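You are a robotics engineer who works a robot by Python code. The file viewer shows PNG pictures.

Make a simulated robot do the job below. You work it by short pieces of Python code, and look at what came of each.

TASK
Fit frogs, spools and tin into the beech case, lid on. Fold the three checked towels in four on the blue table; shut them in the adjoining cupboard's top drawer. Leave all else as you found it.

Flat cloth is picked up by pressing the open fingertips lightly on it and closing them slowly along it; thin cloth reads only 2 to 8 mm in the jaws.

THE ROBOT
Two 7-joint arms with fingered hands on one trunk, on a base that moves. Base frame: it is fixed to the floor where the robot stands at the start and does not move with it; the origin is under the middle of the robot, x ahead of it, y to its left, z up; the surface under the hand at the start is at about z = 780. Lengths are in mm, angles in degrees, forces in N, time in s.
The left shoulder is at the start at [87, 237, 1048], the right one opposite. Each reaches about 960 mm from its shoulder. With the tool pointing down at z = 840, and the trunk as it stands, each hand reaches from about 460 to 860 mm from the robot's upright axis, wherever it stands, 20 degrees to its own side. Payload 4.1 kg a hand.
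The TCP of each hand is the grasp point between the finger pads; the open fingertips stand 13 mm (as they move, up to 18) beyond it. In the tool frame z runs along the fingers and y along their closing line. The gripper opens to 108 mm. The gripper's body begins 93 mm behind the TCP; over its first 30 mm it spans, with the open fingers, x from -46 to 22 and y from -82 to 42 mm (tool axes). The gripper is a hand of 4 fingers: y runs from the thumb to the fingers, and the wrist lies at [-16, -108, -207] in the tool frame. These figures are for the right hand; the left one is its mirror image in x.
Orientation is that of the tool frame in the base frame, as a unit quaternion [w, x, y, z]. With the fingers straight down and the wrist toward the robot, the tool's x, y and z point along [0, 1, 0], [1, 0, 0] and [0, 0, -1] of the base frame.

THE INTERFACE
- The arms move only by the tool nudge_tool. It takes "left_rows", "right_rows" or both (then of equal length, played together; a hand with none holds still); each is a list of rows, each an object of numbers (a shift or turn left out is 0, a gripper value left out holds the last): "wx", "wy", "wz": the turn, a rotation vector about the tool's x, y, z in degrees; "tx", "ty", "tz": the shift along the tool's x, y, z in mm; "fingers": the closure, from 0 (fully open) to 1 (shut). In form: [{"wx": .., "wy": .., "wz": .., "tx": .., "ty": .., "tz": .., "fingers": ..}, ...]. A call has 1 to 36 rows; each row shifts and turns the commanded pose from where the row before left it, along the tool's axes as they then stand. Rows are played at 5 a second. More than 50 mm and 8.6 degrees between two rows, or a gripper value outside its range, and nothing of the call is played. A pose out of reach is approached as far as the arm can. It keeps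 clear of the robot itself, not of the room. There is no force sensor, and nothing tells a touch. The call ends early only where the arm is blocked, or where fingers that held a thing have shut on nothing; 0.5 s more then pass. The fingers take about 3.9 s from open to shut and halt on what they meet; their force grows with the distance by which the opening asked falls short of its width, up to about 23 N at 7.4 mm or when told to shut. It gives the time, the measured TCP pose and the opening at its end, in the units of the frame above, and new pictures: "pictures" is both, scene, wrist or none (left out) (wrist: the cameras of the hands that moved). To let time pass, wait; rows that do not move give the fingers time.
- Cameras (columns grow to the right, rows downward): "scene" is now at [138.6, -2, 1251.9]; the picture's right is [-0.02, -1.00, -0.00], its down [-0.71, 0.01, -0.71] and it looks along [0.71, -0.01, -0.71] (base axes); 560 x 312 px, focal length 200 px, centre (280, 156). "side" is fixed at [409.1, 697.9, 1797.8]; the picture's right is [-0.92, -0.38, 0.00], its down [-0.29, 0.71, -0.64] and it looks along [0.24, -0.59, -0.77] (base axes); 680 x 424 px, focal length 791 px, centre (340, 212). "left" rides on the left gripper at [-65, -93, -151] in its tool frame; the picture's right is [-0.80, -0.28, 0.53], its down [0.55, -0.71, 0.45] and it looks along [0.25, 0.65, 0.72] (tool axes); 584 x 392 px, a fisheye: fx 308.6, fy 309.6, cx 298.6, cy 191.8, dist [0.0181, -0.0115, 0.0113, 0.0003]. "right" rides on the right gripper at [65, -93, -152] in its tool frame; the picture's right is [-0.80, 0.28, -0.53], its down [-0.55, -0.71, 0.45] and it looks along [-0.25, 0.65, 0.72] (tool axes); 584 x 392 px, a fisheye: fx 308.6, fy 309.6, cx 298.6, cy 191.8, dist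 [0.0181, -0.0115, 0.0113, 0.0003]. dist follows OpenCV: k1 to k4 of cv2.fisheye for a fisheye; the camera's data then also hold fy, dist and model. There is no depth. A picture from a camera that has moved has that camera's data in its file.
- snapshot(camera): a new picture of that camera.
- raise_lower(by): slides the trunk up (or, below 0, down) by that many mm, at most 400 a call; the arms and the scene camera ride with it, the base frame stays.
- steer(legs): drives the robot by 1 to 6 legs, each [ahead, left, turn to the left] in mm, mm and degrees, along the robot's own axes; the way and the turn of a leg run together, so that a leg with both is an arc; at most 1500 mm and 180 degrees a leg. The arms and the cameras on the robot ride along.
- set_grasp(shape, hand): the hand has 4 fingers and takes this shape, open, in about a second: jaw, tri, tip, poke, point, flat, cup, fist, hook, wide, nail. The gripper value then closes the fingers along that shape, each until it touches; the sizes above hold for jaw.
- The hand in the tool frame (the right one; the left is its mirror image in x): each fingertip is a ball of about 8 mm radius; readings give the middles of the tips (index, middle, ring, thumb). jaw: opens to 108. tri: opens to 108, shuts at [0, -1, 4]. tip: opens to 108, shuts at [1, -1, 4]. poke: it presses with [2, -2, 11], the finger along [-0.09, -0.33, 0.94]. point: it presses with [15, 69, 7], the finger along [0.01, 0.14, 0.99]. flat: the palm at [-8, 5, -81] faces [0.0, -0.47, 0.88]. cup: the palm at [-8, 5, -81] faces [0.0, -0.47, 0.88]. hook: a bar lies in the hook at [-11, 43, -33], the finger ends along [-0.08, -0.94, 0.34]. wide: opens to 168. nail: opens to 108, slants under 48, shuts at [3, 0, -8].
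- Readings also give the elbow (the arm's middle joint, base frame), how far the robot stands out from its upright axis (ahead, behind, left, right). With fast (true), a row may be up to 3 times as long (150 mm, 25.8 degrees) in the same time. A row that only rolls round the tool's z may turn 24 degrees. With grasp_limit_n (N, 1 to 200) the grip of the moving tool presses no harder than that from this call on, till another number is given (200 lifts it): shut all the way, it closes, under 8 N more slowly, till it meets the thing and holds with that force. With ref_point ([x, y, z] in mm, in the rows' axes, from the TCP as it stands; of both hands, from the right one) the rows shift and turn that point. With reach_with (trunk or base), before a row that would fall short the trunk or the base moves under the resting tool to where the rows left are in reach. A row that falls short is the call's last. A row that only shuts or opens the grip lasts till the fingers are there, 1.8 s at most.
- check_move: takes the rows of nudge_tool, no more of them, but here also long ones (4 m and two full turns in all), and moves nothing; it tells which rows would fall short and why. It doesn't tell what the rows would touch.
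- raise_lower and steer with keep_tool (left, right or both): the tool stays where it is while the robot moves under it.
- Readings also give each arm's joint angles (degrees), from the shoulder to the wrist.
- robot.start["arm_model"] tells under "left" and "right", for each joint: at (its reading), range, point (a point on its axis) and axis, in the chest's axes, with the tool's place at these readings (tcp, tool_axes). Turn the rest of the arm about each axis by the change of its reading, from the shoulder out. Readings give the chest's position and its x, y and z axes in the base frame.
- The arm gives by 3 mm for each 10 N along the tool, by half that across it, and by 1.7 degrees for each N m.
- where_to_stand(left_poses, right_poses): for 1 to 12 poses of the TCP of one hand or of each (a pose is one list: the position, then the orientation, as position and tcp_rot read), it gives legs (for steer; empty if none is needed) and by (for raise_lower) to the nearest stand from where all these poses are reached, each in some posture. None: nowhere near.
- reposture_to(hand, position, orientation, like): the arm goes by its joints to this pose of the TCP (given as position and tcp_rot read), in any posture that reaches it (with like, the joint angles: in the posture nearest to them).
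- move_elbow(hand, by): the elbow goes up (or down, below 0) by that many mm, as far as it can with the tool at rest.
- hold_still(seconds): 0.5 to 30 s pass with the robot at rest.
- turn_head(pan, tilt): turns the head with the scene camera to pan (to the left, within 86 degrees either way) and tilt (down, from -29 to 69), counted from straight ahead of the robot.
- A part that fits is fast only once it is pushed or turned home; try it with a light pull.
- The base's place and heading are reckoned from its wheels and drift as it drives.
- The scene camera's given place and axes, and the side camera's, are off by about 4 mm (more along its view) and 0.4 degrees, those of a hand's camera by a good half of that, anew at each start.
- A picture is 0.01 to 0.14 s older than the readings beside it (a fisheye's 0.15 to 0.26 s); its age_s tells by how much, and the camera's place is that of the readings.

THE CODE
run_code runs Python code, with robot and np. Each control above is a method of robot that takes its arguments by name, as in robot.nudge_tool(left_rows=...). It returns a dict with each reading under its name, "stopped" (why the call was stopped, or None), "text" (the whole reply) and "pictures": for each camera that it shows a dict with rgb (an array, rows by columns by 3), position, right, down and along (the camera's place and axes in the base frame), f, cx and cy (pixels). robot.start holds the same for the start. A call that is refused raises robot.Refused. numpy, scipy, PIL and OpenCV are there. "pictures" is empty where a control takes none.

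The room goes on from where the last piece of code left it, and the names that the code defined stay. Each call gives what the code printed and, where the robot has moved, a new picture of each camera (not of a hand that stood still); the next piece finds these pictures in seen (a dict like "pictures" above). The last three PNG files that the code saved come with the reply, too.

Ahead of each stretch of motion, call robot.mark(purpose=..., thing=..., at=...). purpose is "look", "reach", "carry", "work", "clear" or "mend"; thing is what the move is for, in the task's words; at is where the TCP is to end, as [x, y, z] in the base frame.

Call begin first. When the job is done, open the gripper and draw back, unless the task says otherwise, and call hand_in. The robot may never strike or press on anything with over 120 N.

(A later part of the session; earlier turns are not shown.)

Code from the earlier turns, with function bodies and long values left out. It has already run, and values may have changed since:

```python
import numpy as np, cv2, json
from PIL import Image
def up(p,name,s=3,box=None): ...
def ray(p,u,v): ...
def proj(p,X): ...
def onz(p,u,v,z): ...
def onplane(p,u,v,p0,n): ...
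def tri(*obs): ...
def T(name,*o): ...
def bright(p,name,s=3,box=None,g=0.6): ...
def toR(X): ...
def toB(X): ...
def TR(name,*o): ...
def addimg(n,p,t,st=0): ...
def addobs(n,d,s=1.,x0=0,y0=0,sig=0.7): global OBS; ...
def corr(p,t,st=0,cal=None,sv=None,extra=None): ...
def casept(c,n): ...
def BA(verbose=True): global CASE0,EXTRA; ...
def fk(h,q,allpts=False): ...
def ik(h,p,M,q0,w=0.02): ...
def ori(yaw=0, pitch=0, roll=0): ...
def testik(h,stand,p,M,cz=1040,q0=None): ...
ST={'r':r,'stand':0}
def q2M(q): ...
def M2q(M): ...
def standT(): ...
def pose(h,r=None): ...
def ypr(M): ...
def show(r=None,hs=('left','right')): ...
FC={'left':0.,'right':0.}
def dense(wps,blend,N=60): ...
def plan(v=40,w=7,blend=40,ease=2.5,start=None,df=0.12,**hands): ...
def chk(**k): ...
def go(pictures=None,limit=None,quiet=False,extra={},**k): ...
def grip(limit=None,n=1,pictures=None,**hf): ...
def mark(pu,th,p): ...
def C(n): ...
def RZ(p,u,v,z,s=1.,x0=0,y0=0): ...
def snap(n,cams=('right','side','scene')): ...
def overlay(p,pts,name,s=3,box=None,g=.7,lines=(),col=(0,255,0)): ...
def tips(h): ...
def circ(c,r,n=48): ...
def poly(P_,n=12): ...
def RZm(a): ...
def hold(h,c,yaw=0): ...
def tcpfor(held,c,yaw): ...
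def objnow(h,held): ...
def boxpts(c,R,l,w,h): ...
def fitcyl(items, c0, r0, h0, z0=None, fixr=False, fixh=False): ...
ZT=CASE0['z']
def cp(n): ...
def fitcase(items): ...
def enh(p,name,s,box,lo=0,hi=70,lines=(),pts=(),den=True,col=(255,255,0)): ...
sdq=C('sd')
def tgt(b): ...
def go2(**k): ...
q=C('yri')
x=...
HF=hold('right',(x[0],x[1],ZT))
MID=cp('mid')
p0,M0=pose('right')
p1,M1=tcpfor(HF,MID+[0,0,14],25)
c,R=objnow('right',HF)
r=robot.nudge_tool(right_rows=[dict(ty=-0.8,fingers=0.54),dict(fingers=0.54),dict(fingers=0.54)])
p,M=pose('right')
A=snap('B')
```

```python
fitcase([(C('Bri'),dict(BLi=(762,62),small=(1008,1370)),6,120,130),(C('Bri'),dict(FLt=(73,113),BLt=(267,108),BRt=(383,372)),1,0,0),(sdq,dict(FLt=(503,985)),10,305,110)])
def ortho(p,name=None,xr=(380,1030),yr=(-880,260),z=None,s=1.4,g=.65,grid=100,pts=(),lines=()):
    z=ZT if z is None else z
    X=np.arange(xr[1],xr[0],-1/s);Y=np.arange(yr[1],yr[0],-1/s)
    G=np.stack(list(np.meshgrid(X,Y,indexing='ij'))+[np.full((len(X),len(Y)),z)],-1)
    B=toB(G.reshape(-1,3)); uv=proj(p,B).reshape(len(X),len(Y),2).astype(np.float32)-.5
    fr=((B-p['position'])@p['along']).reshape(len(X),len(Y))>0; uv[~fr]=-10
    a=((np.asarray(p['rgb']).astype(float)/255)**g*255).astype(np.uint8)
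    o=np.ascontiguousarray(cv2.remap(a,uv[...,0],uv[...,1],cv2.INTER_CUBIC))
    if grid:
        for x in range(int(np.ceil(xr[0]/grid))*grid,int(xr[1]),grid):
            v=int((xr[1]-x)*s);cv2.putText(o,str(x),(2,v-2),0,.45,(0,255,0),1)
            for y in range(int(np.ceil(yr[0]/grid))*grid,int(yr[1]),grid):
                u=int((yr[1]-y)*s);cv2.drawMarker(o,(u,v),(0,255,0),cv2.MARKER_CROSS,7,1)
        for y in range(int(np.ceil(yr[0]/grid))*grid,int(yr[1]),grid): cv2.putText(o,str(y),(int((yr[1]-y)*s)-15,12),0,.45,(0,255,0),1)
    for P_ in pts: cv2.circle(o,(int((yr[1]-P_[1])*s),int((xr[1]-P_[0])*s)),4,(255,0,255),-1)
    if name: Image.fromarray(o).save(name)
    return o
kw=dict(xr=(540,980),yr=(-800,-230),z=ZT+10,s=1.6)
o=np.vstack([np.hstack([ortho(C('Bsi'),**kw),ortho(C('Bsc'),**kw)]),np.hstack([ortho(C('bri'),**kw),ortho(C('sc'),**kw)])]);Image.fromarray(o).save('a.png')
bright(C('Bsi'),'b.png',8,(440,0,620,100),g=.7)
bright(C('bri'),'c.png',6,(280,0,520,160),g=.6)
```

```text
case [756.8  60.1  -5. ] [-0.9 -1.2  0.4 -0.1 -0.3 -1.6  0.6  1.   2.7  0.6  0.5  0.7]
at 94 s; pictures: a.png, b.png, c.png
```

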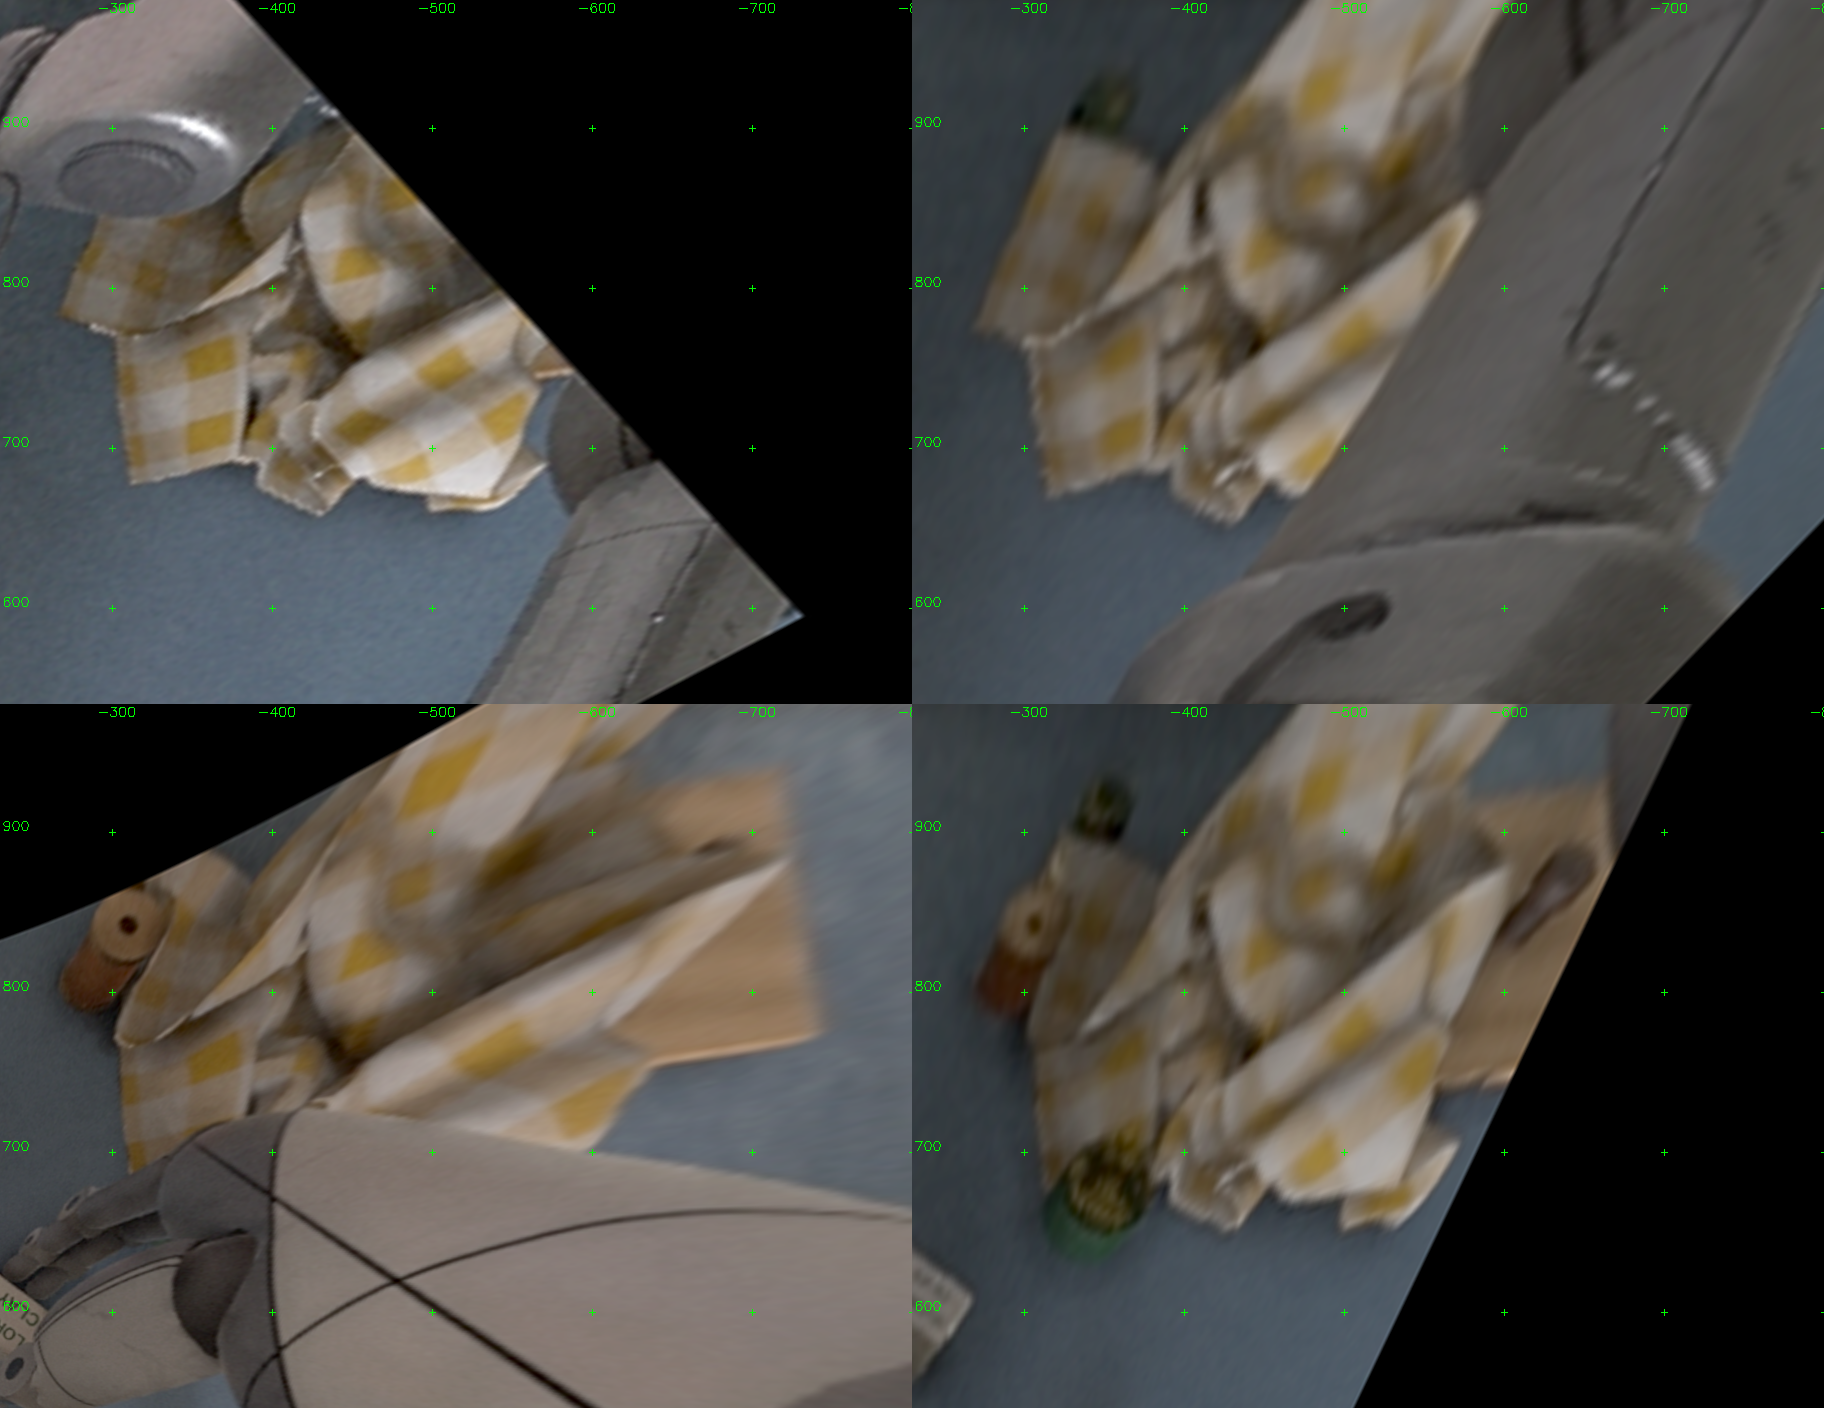

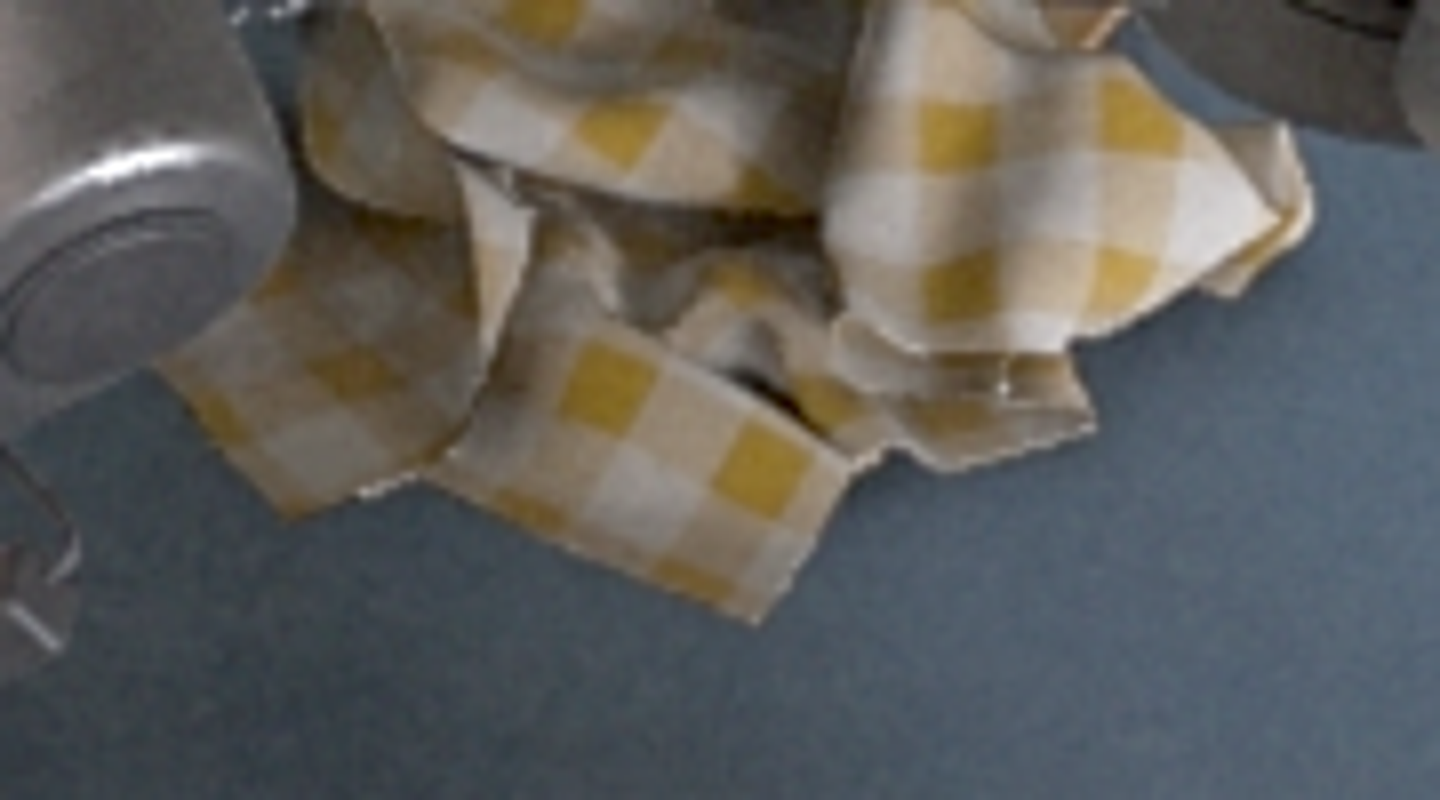

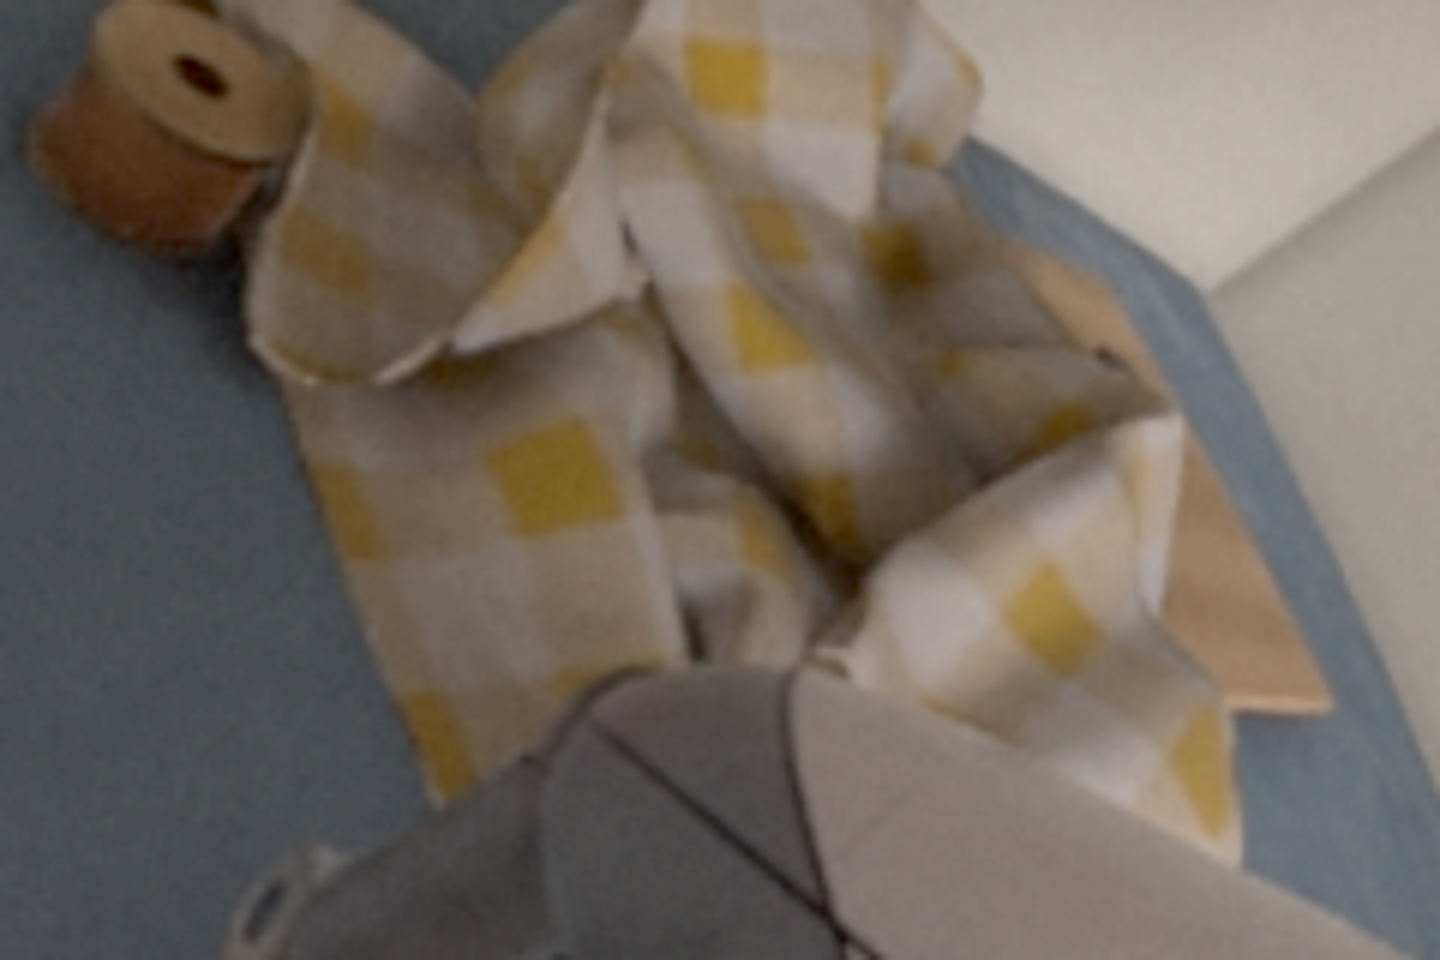

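```python
for y in(-75,-60,-45):
    print(y);chk(right=[((820,-200,862),ori(y/2,3),.55),((902,-338,846),ori(y,3)),((906,-343,799),ori(y,1))])
    print(testik('right',(67,27,30),(906,-343,799),ori(y,1))[0])
```

```text
-75
20 rows: every row is in reach
right fingertips at the last pose, as now bent (base frame): [[736.0, -670.0, 794.0], [717.0, -668.0, 795.0], [704.0, -625.0, 858.0], [730.0, -602.0, 795.0]]
[  47.9   84.1  -48.4   63.7 -125.3   91.8  -84.3]
-60
18 rows: every row is in reach
right fingertips at the last pose, as now bent (base frame): [[744.0, -668.0, 794.0], [726.0, -670.0, 795.0], [702.0, -632.0, 858.0], [722.0, -603.0, 794.0]]
[  44.8   88.9  -49.5   69.8 -122.    81.2  -93.2]
-45
17 rows: every row is in reach
right fingertips at the last pose, as now bent (base frame): [[752.0, -663.0, 794.0], [734.0, -670.0, 795.0], [702.0, -640.0, 858.0], [713.0, -607.0, 795.0]]
[  42.2   93.5  -51.5   73.5 -117.3   68.9 -103.8]
at 94 s; pictures: scene, side
```

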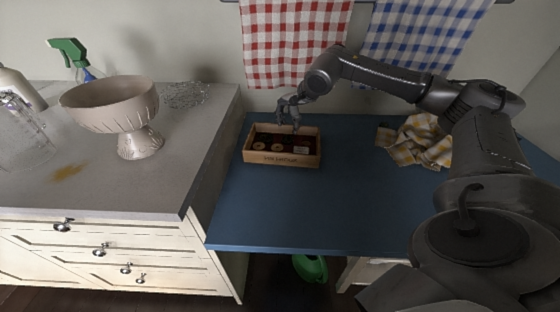

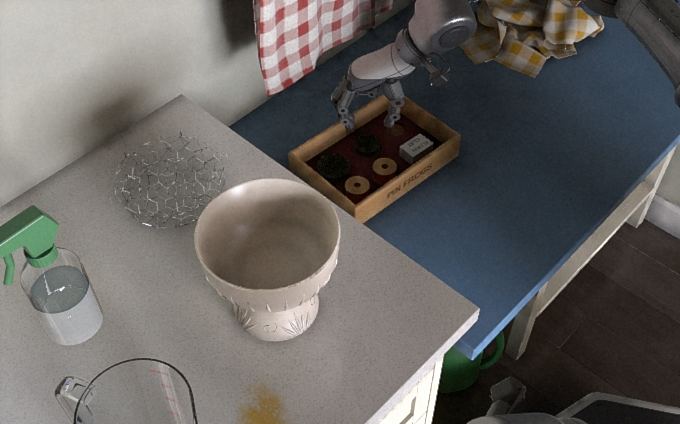

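```python
hv=np.array([900,-336,838.])
mark('reach','small frog',hv)
go2(right=[((800,-120,866),ori(0,2),.55),((850,-275,850),ori(-50,4),.55),(hv,ori(-60,3))],v=[40,40,20],blend=50)
A=snap('D')
bright(A['right'],'a.png',7,(180,170,370,360),g=.5)
bright(A['side'],'c.png',10,(410,0,520,90),g=.6)
```

```text
right [ 900.4 -335.5  836.7] ypr [-59.8   2.8   0.2] w 48.3 q [  40.8   91.1  -39.6   75.3 -124.9   87.4  -93.2] elb [ 534.7 -405.  1077. ]
t 98.9 stopped None chest [  71.9   27.  1039.4]
at 99 s; pictures: scene, right, side, a.png, c.png
```

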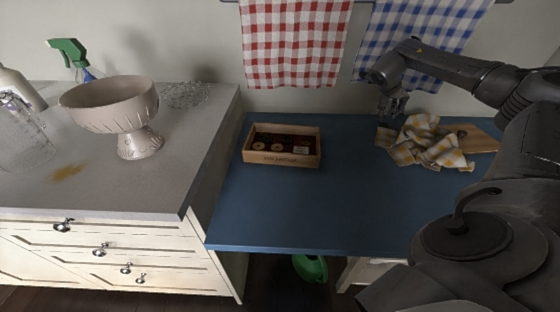

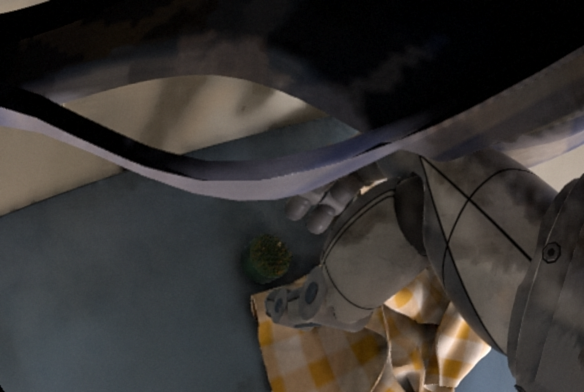

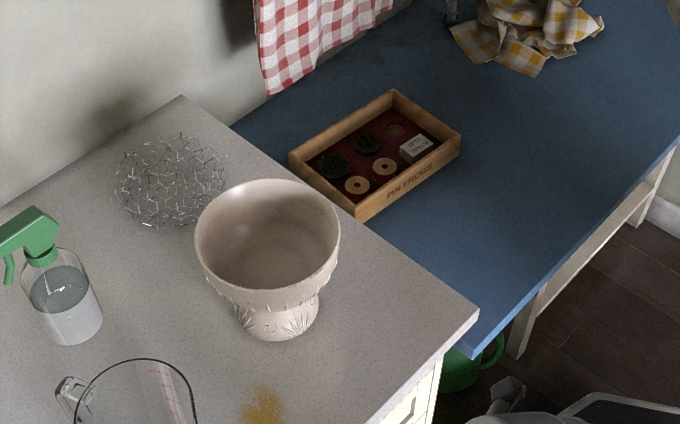

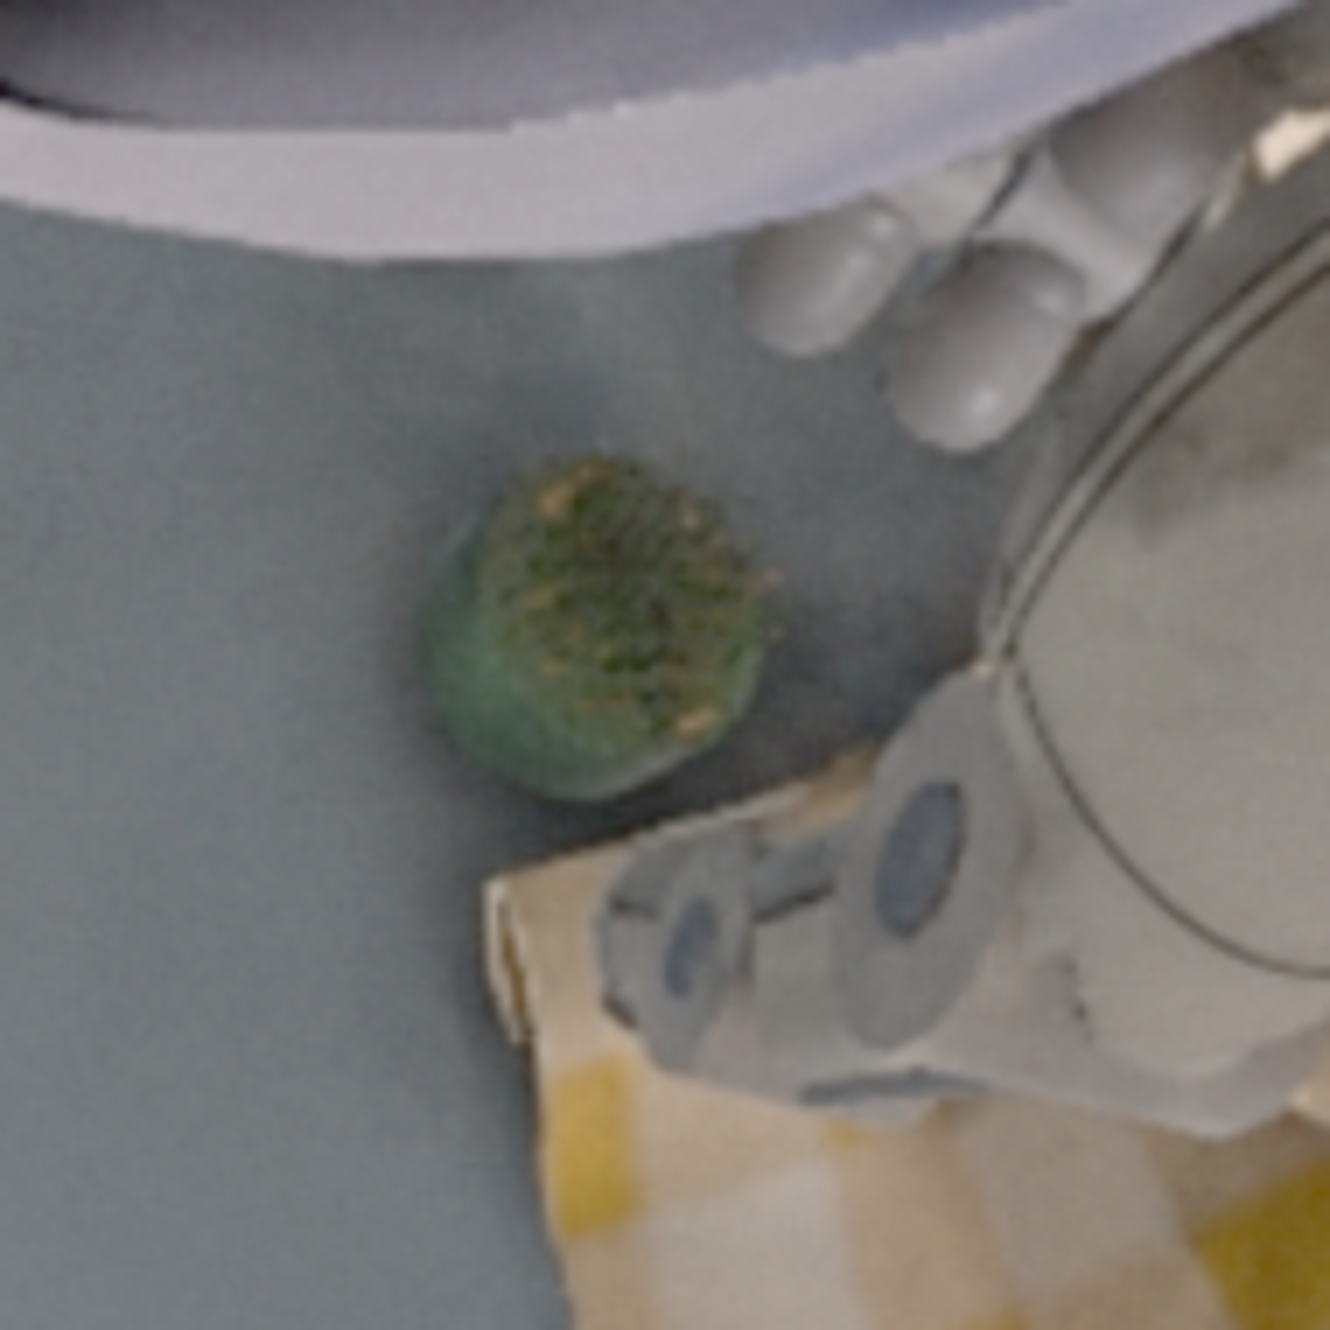

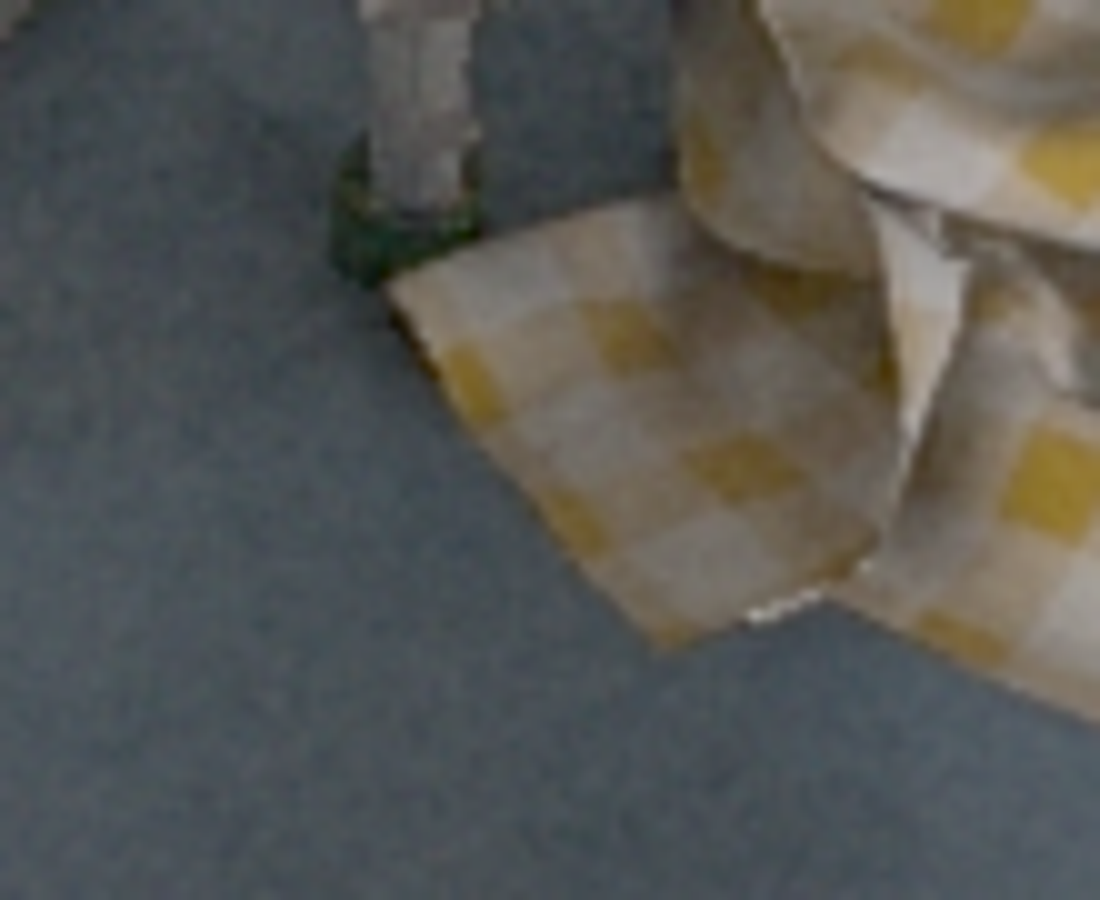

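```python
q=C('Dri')
x=fitcyl([(q,0,[(423,640),(440,560),(445,715),(510,780),(580,802)],7,180,170),(q,1,[(478,590),(500,500),(570,458),(505,675),(570,735),(660,757),(735,725),(765,640)],7,180,170),(sdq,0,[(365,283)],10,410,0),(sdq,1,[(332,195),(483,195)],10,410,0)],(906,-343),16.8,15.8)
print('towel tip',RZ(q,490,880,797,7,180,170),RZ(q,700,825,800,7,180,170))
M=ori(-63,1); g=np.array([x[0],x[1],ZT+13.2])-M[:,2]*3.5+M[:,1]*1.8
print(g)
go2(right=[(g+[0,0,22],M,.58),(g,)],v=[14,9],blend=8)
print(tips('right'))
grip(right=1,limit=10);print(tips('right'))
A=snap('E')
bright(A['right'],'a.png',7,(200,160,390,350),g=.5)
bright(A['side'],'c.png',10,(410,0,520,90),g=.6)
```

```text
cyl [ 908.6 -346.3   16.9   15.2] res [-0.4 -0.3 -0.   0.1  0.5  0.2  0.4 -0.1  0.4 -0.3 -0.4  0.3  0.1 -0.4  0.  -0.7]
towel tip [ 893.6 -315.2  797. ] [ 885.9 -336.9  800. ]
[ 909.4 -347.9  799.3]
right [ 909.4 -347.8  799.3] ypr [-63.2   1.2  -0.3] w 44.2 q [  40.    87.6  -40.6   69.3 -125.6   85.7  -92.6] elb [ 544.2 -396.1 1056. ]
t 100.8 stopped None chest [  71.9   27.  1039.4]
[[ 932.  -371.   795.1]
 [ 914.9 -380.3  796.3]
 [ 882.3 -351.3  859.3]
 [ 892.7 -321.7  795.8]]
right w 25.0 [[9.8, 17.2, 4.6], [-10.3, 18.5, 4.0], [-26.2, -7.6, -64.3], [-1.1, -25.3, 3.0]] [ 909.3 -347.7  799.5] None
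[[ 925.9 -358.8  795.2]
 [ 908.5 -369.   795.9]
 [ 882.1 -351.4  863.7]
 [ 897.  -325.7  796. ]]
at 103 s; pictures: scene, right, side, a.png, c.png
```

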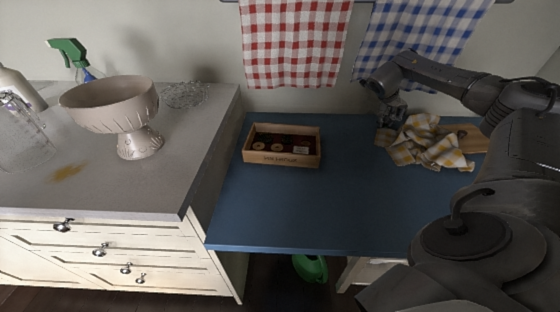

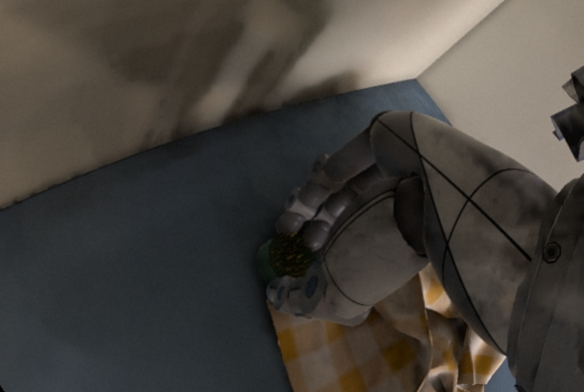

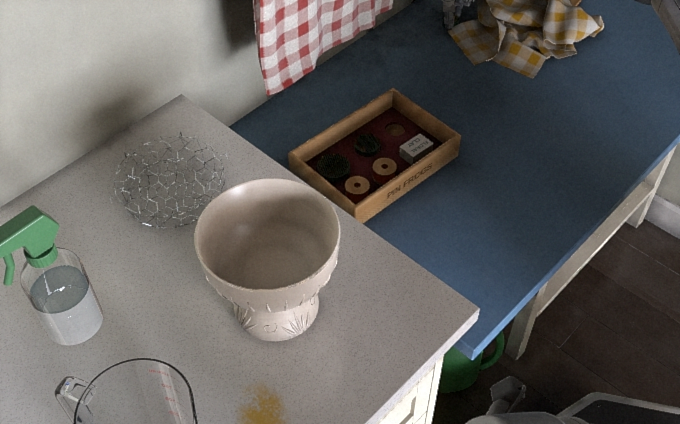

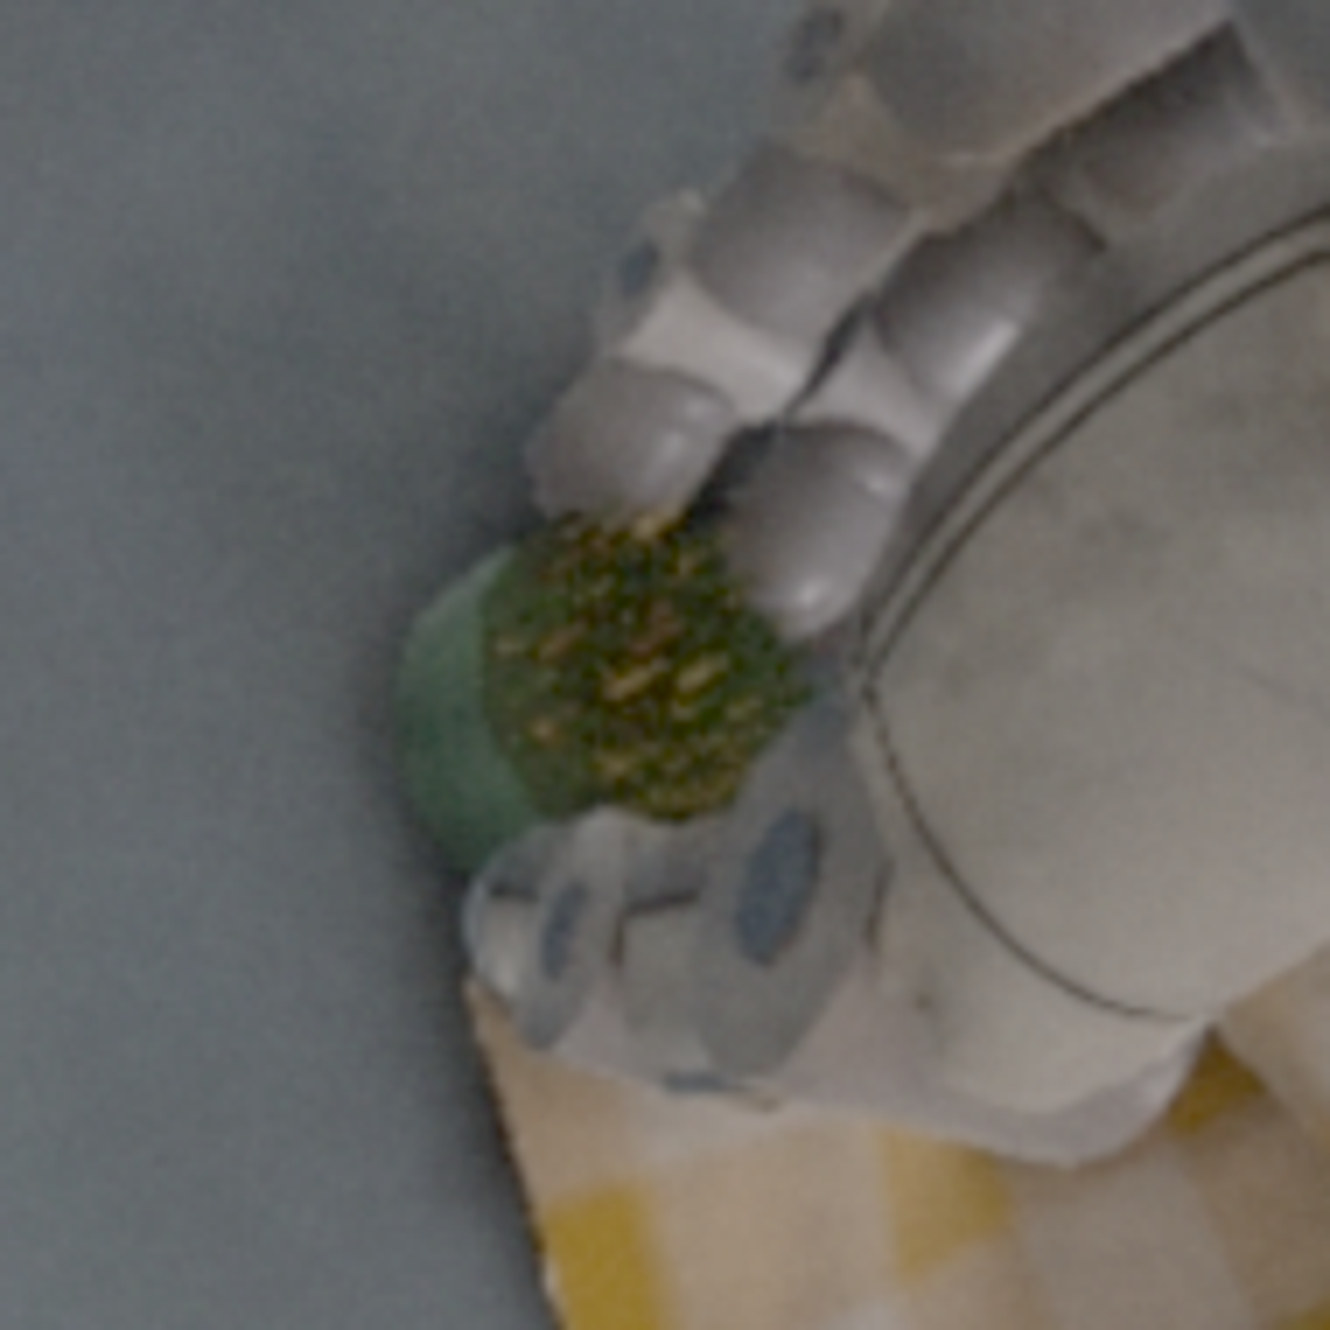

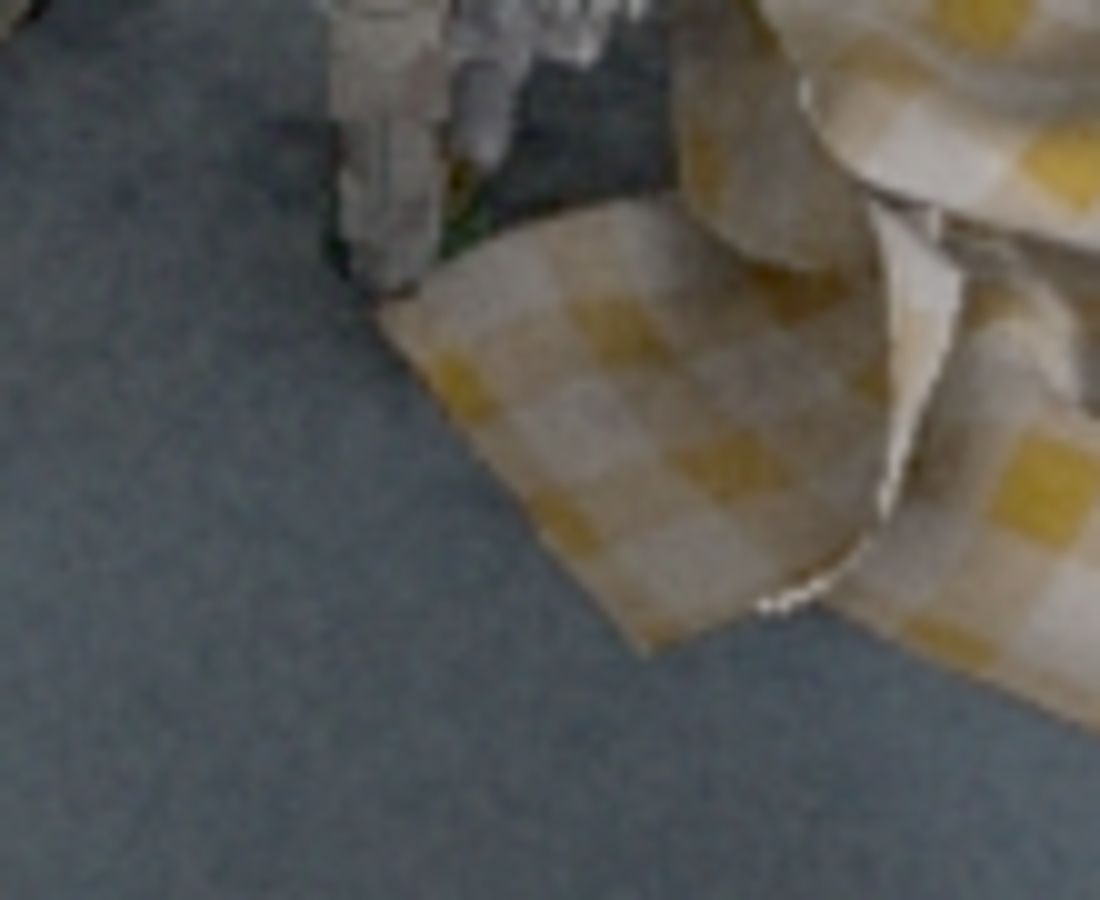

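```python
q=C('Eri')
x=fitcyl([(q,0,[(395,705),(410,625),(410,785),(465,865)],7,200,160),(q,1,[(478,650),(495,570),(495,740),(545,812),(810,690)],7,200,160)],(908,-346),16.9,15.5,fixr=True,fixh=True)
HF=hold('right',(x[0],x[1],ZT)); print(HF[0])
bright(C('Dsi'),'b.png',7,(240,80,480,240),g=.6)
SM=cp('small');print(SM)
p0,M0=pose('right')
p1,M1=tcpfor(HF,SM+[0,0,15],70); print(p1,ypr(M1))
mark('carry','small frog',p1-[0,0,18])
go2(right=[(p0+[-4,10,36],),((825,-230,858),RZm(35)@M0),(np.r_[p1[:2],872],M1),(p1,)],v=[18,35,40,15],blend=[18,60,20])
A=snap('F')
c,R=objnow('right',HF);print(c)
enh(C('Fri'),'a.png',8,(190,170,350,330),hi=90,lines=[circ(SM,18.4),circ(c,16.9)])
enh(sdq|{'rgb':A['side']['rgb']},'c.png',12,(350,85,440,165),hi=100,lines=[circ(SM,18.4),circ(c,16.9)])
```

```text
cyl [ 908.8 -346.    16.9   15.5] res [ 0.1  0.8  0.2  0.4 -0.3  0.   0.1  0.   1.2]
[ 0.4 -2.1 16.9]
[781.8 -22.3 794.1]
[783.6 -22.4 826. ] [ 6.8  1.3 -0.2]
right [783.7 -21.7 827.4] ypr [ 6.9  1.2 -0.1] w 23.0 q [  45.7   82.2  -38.5  110.2 -123.3   76.5 -116. ] elb [ 568.3 -369.1 1043. ]
t 106.6 stopped None chest [  71.9   27.6 1039.4]
[781.9 -21.6 810.5]
at 107 s; pictures: scene, right, side, b.png, a.png, c.png
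```

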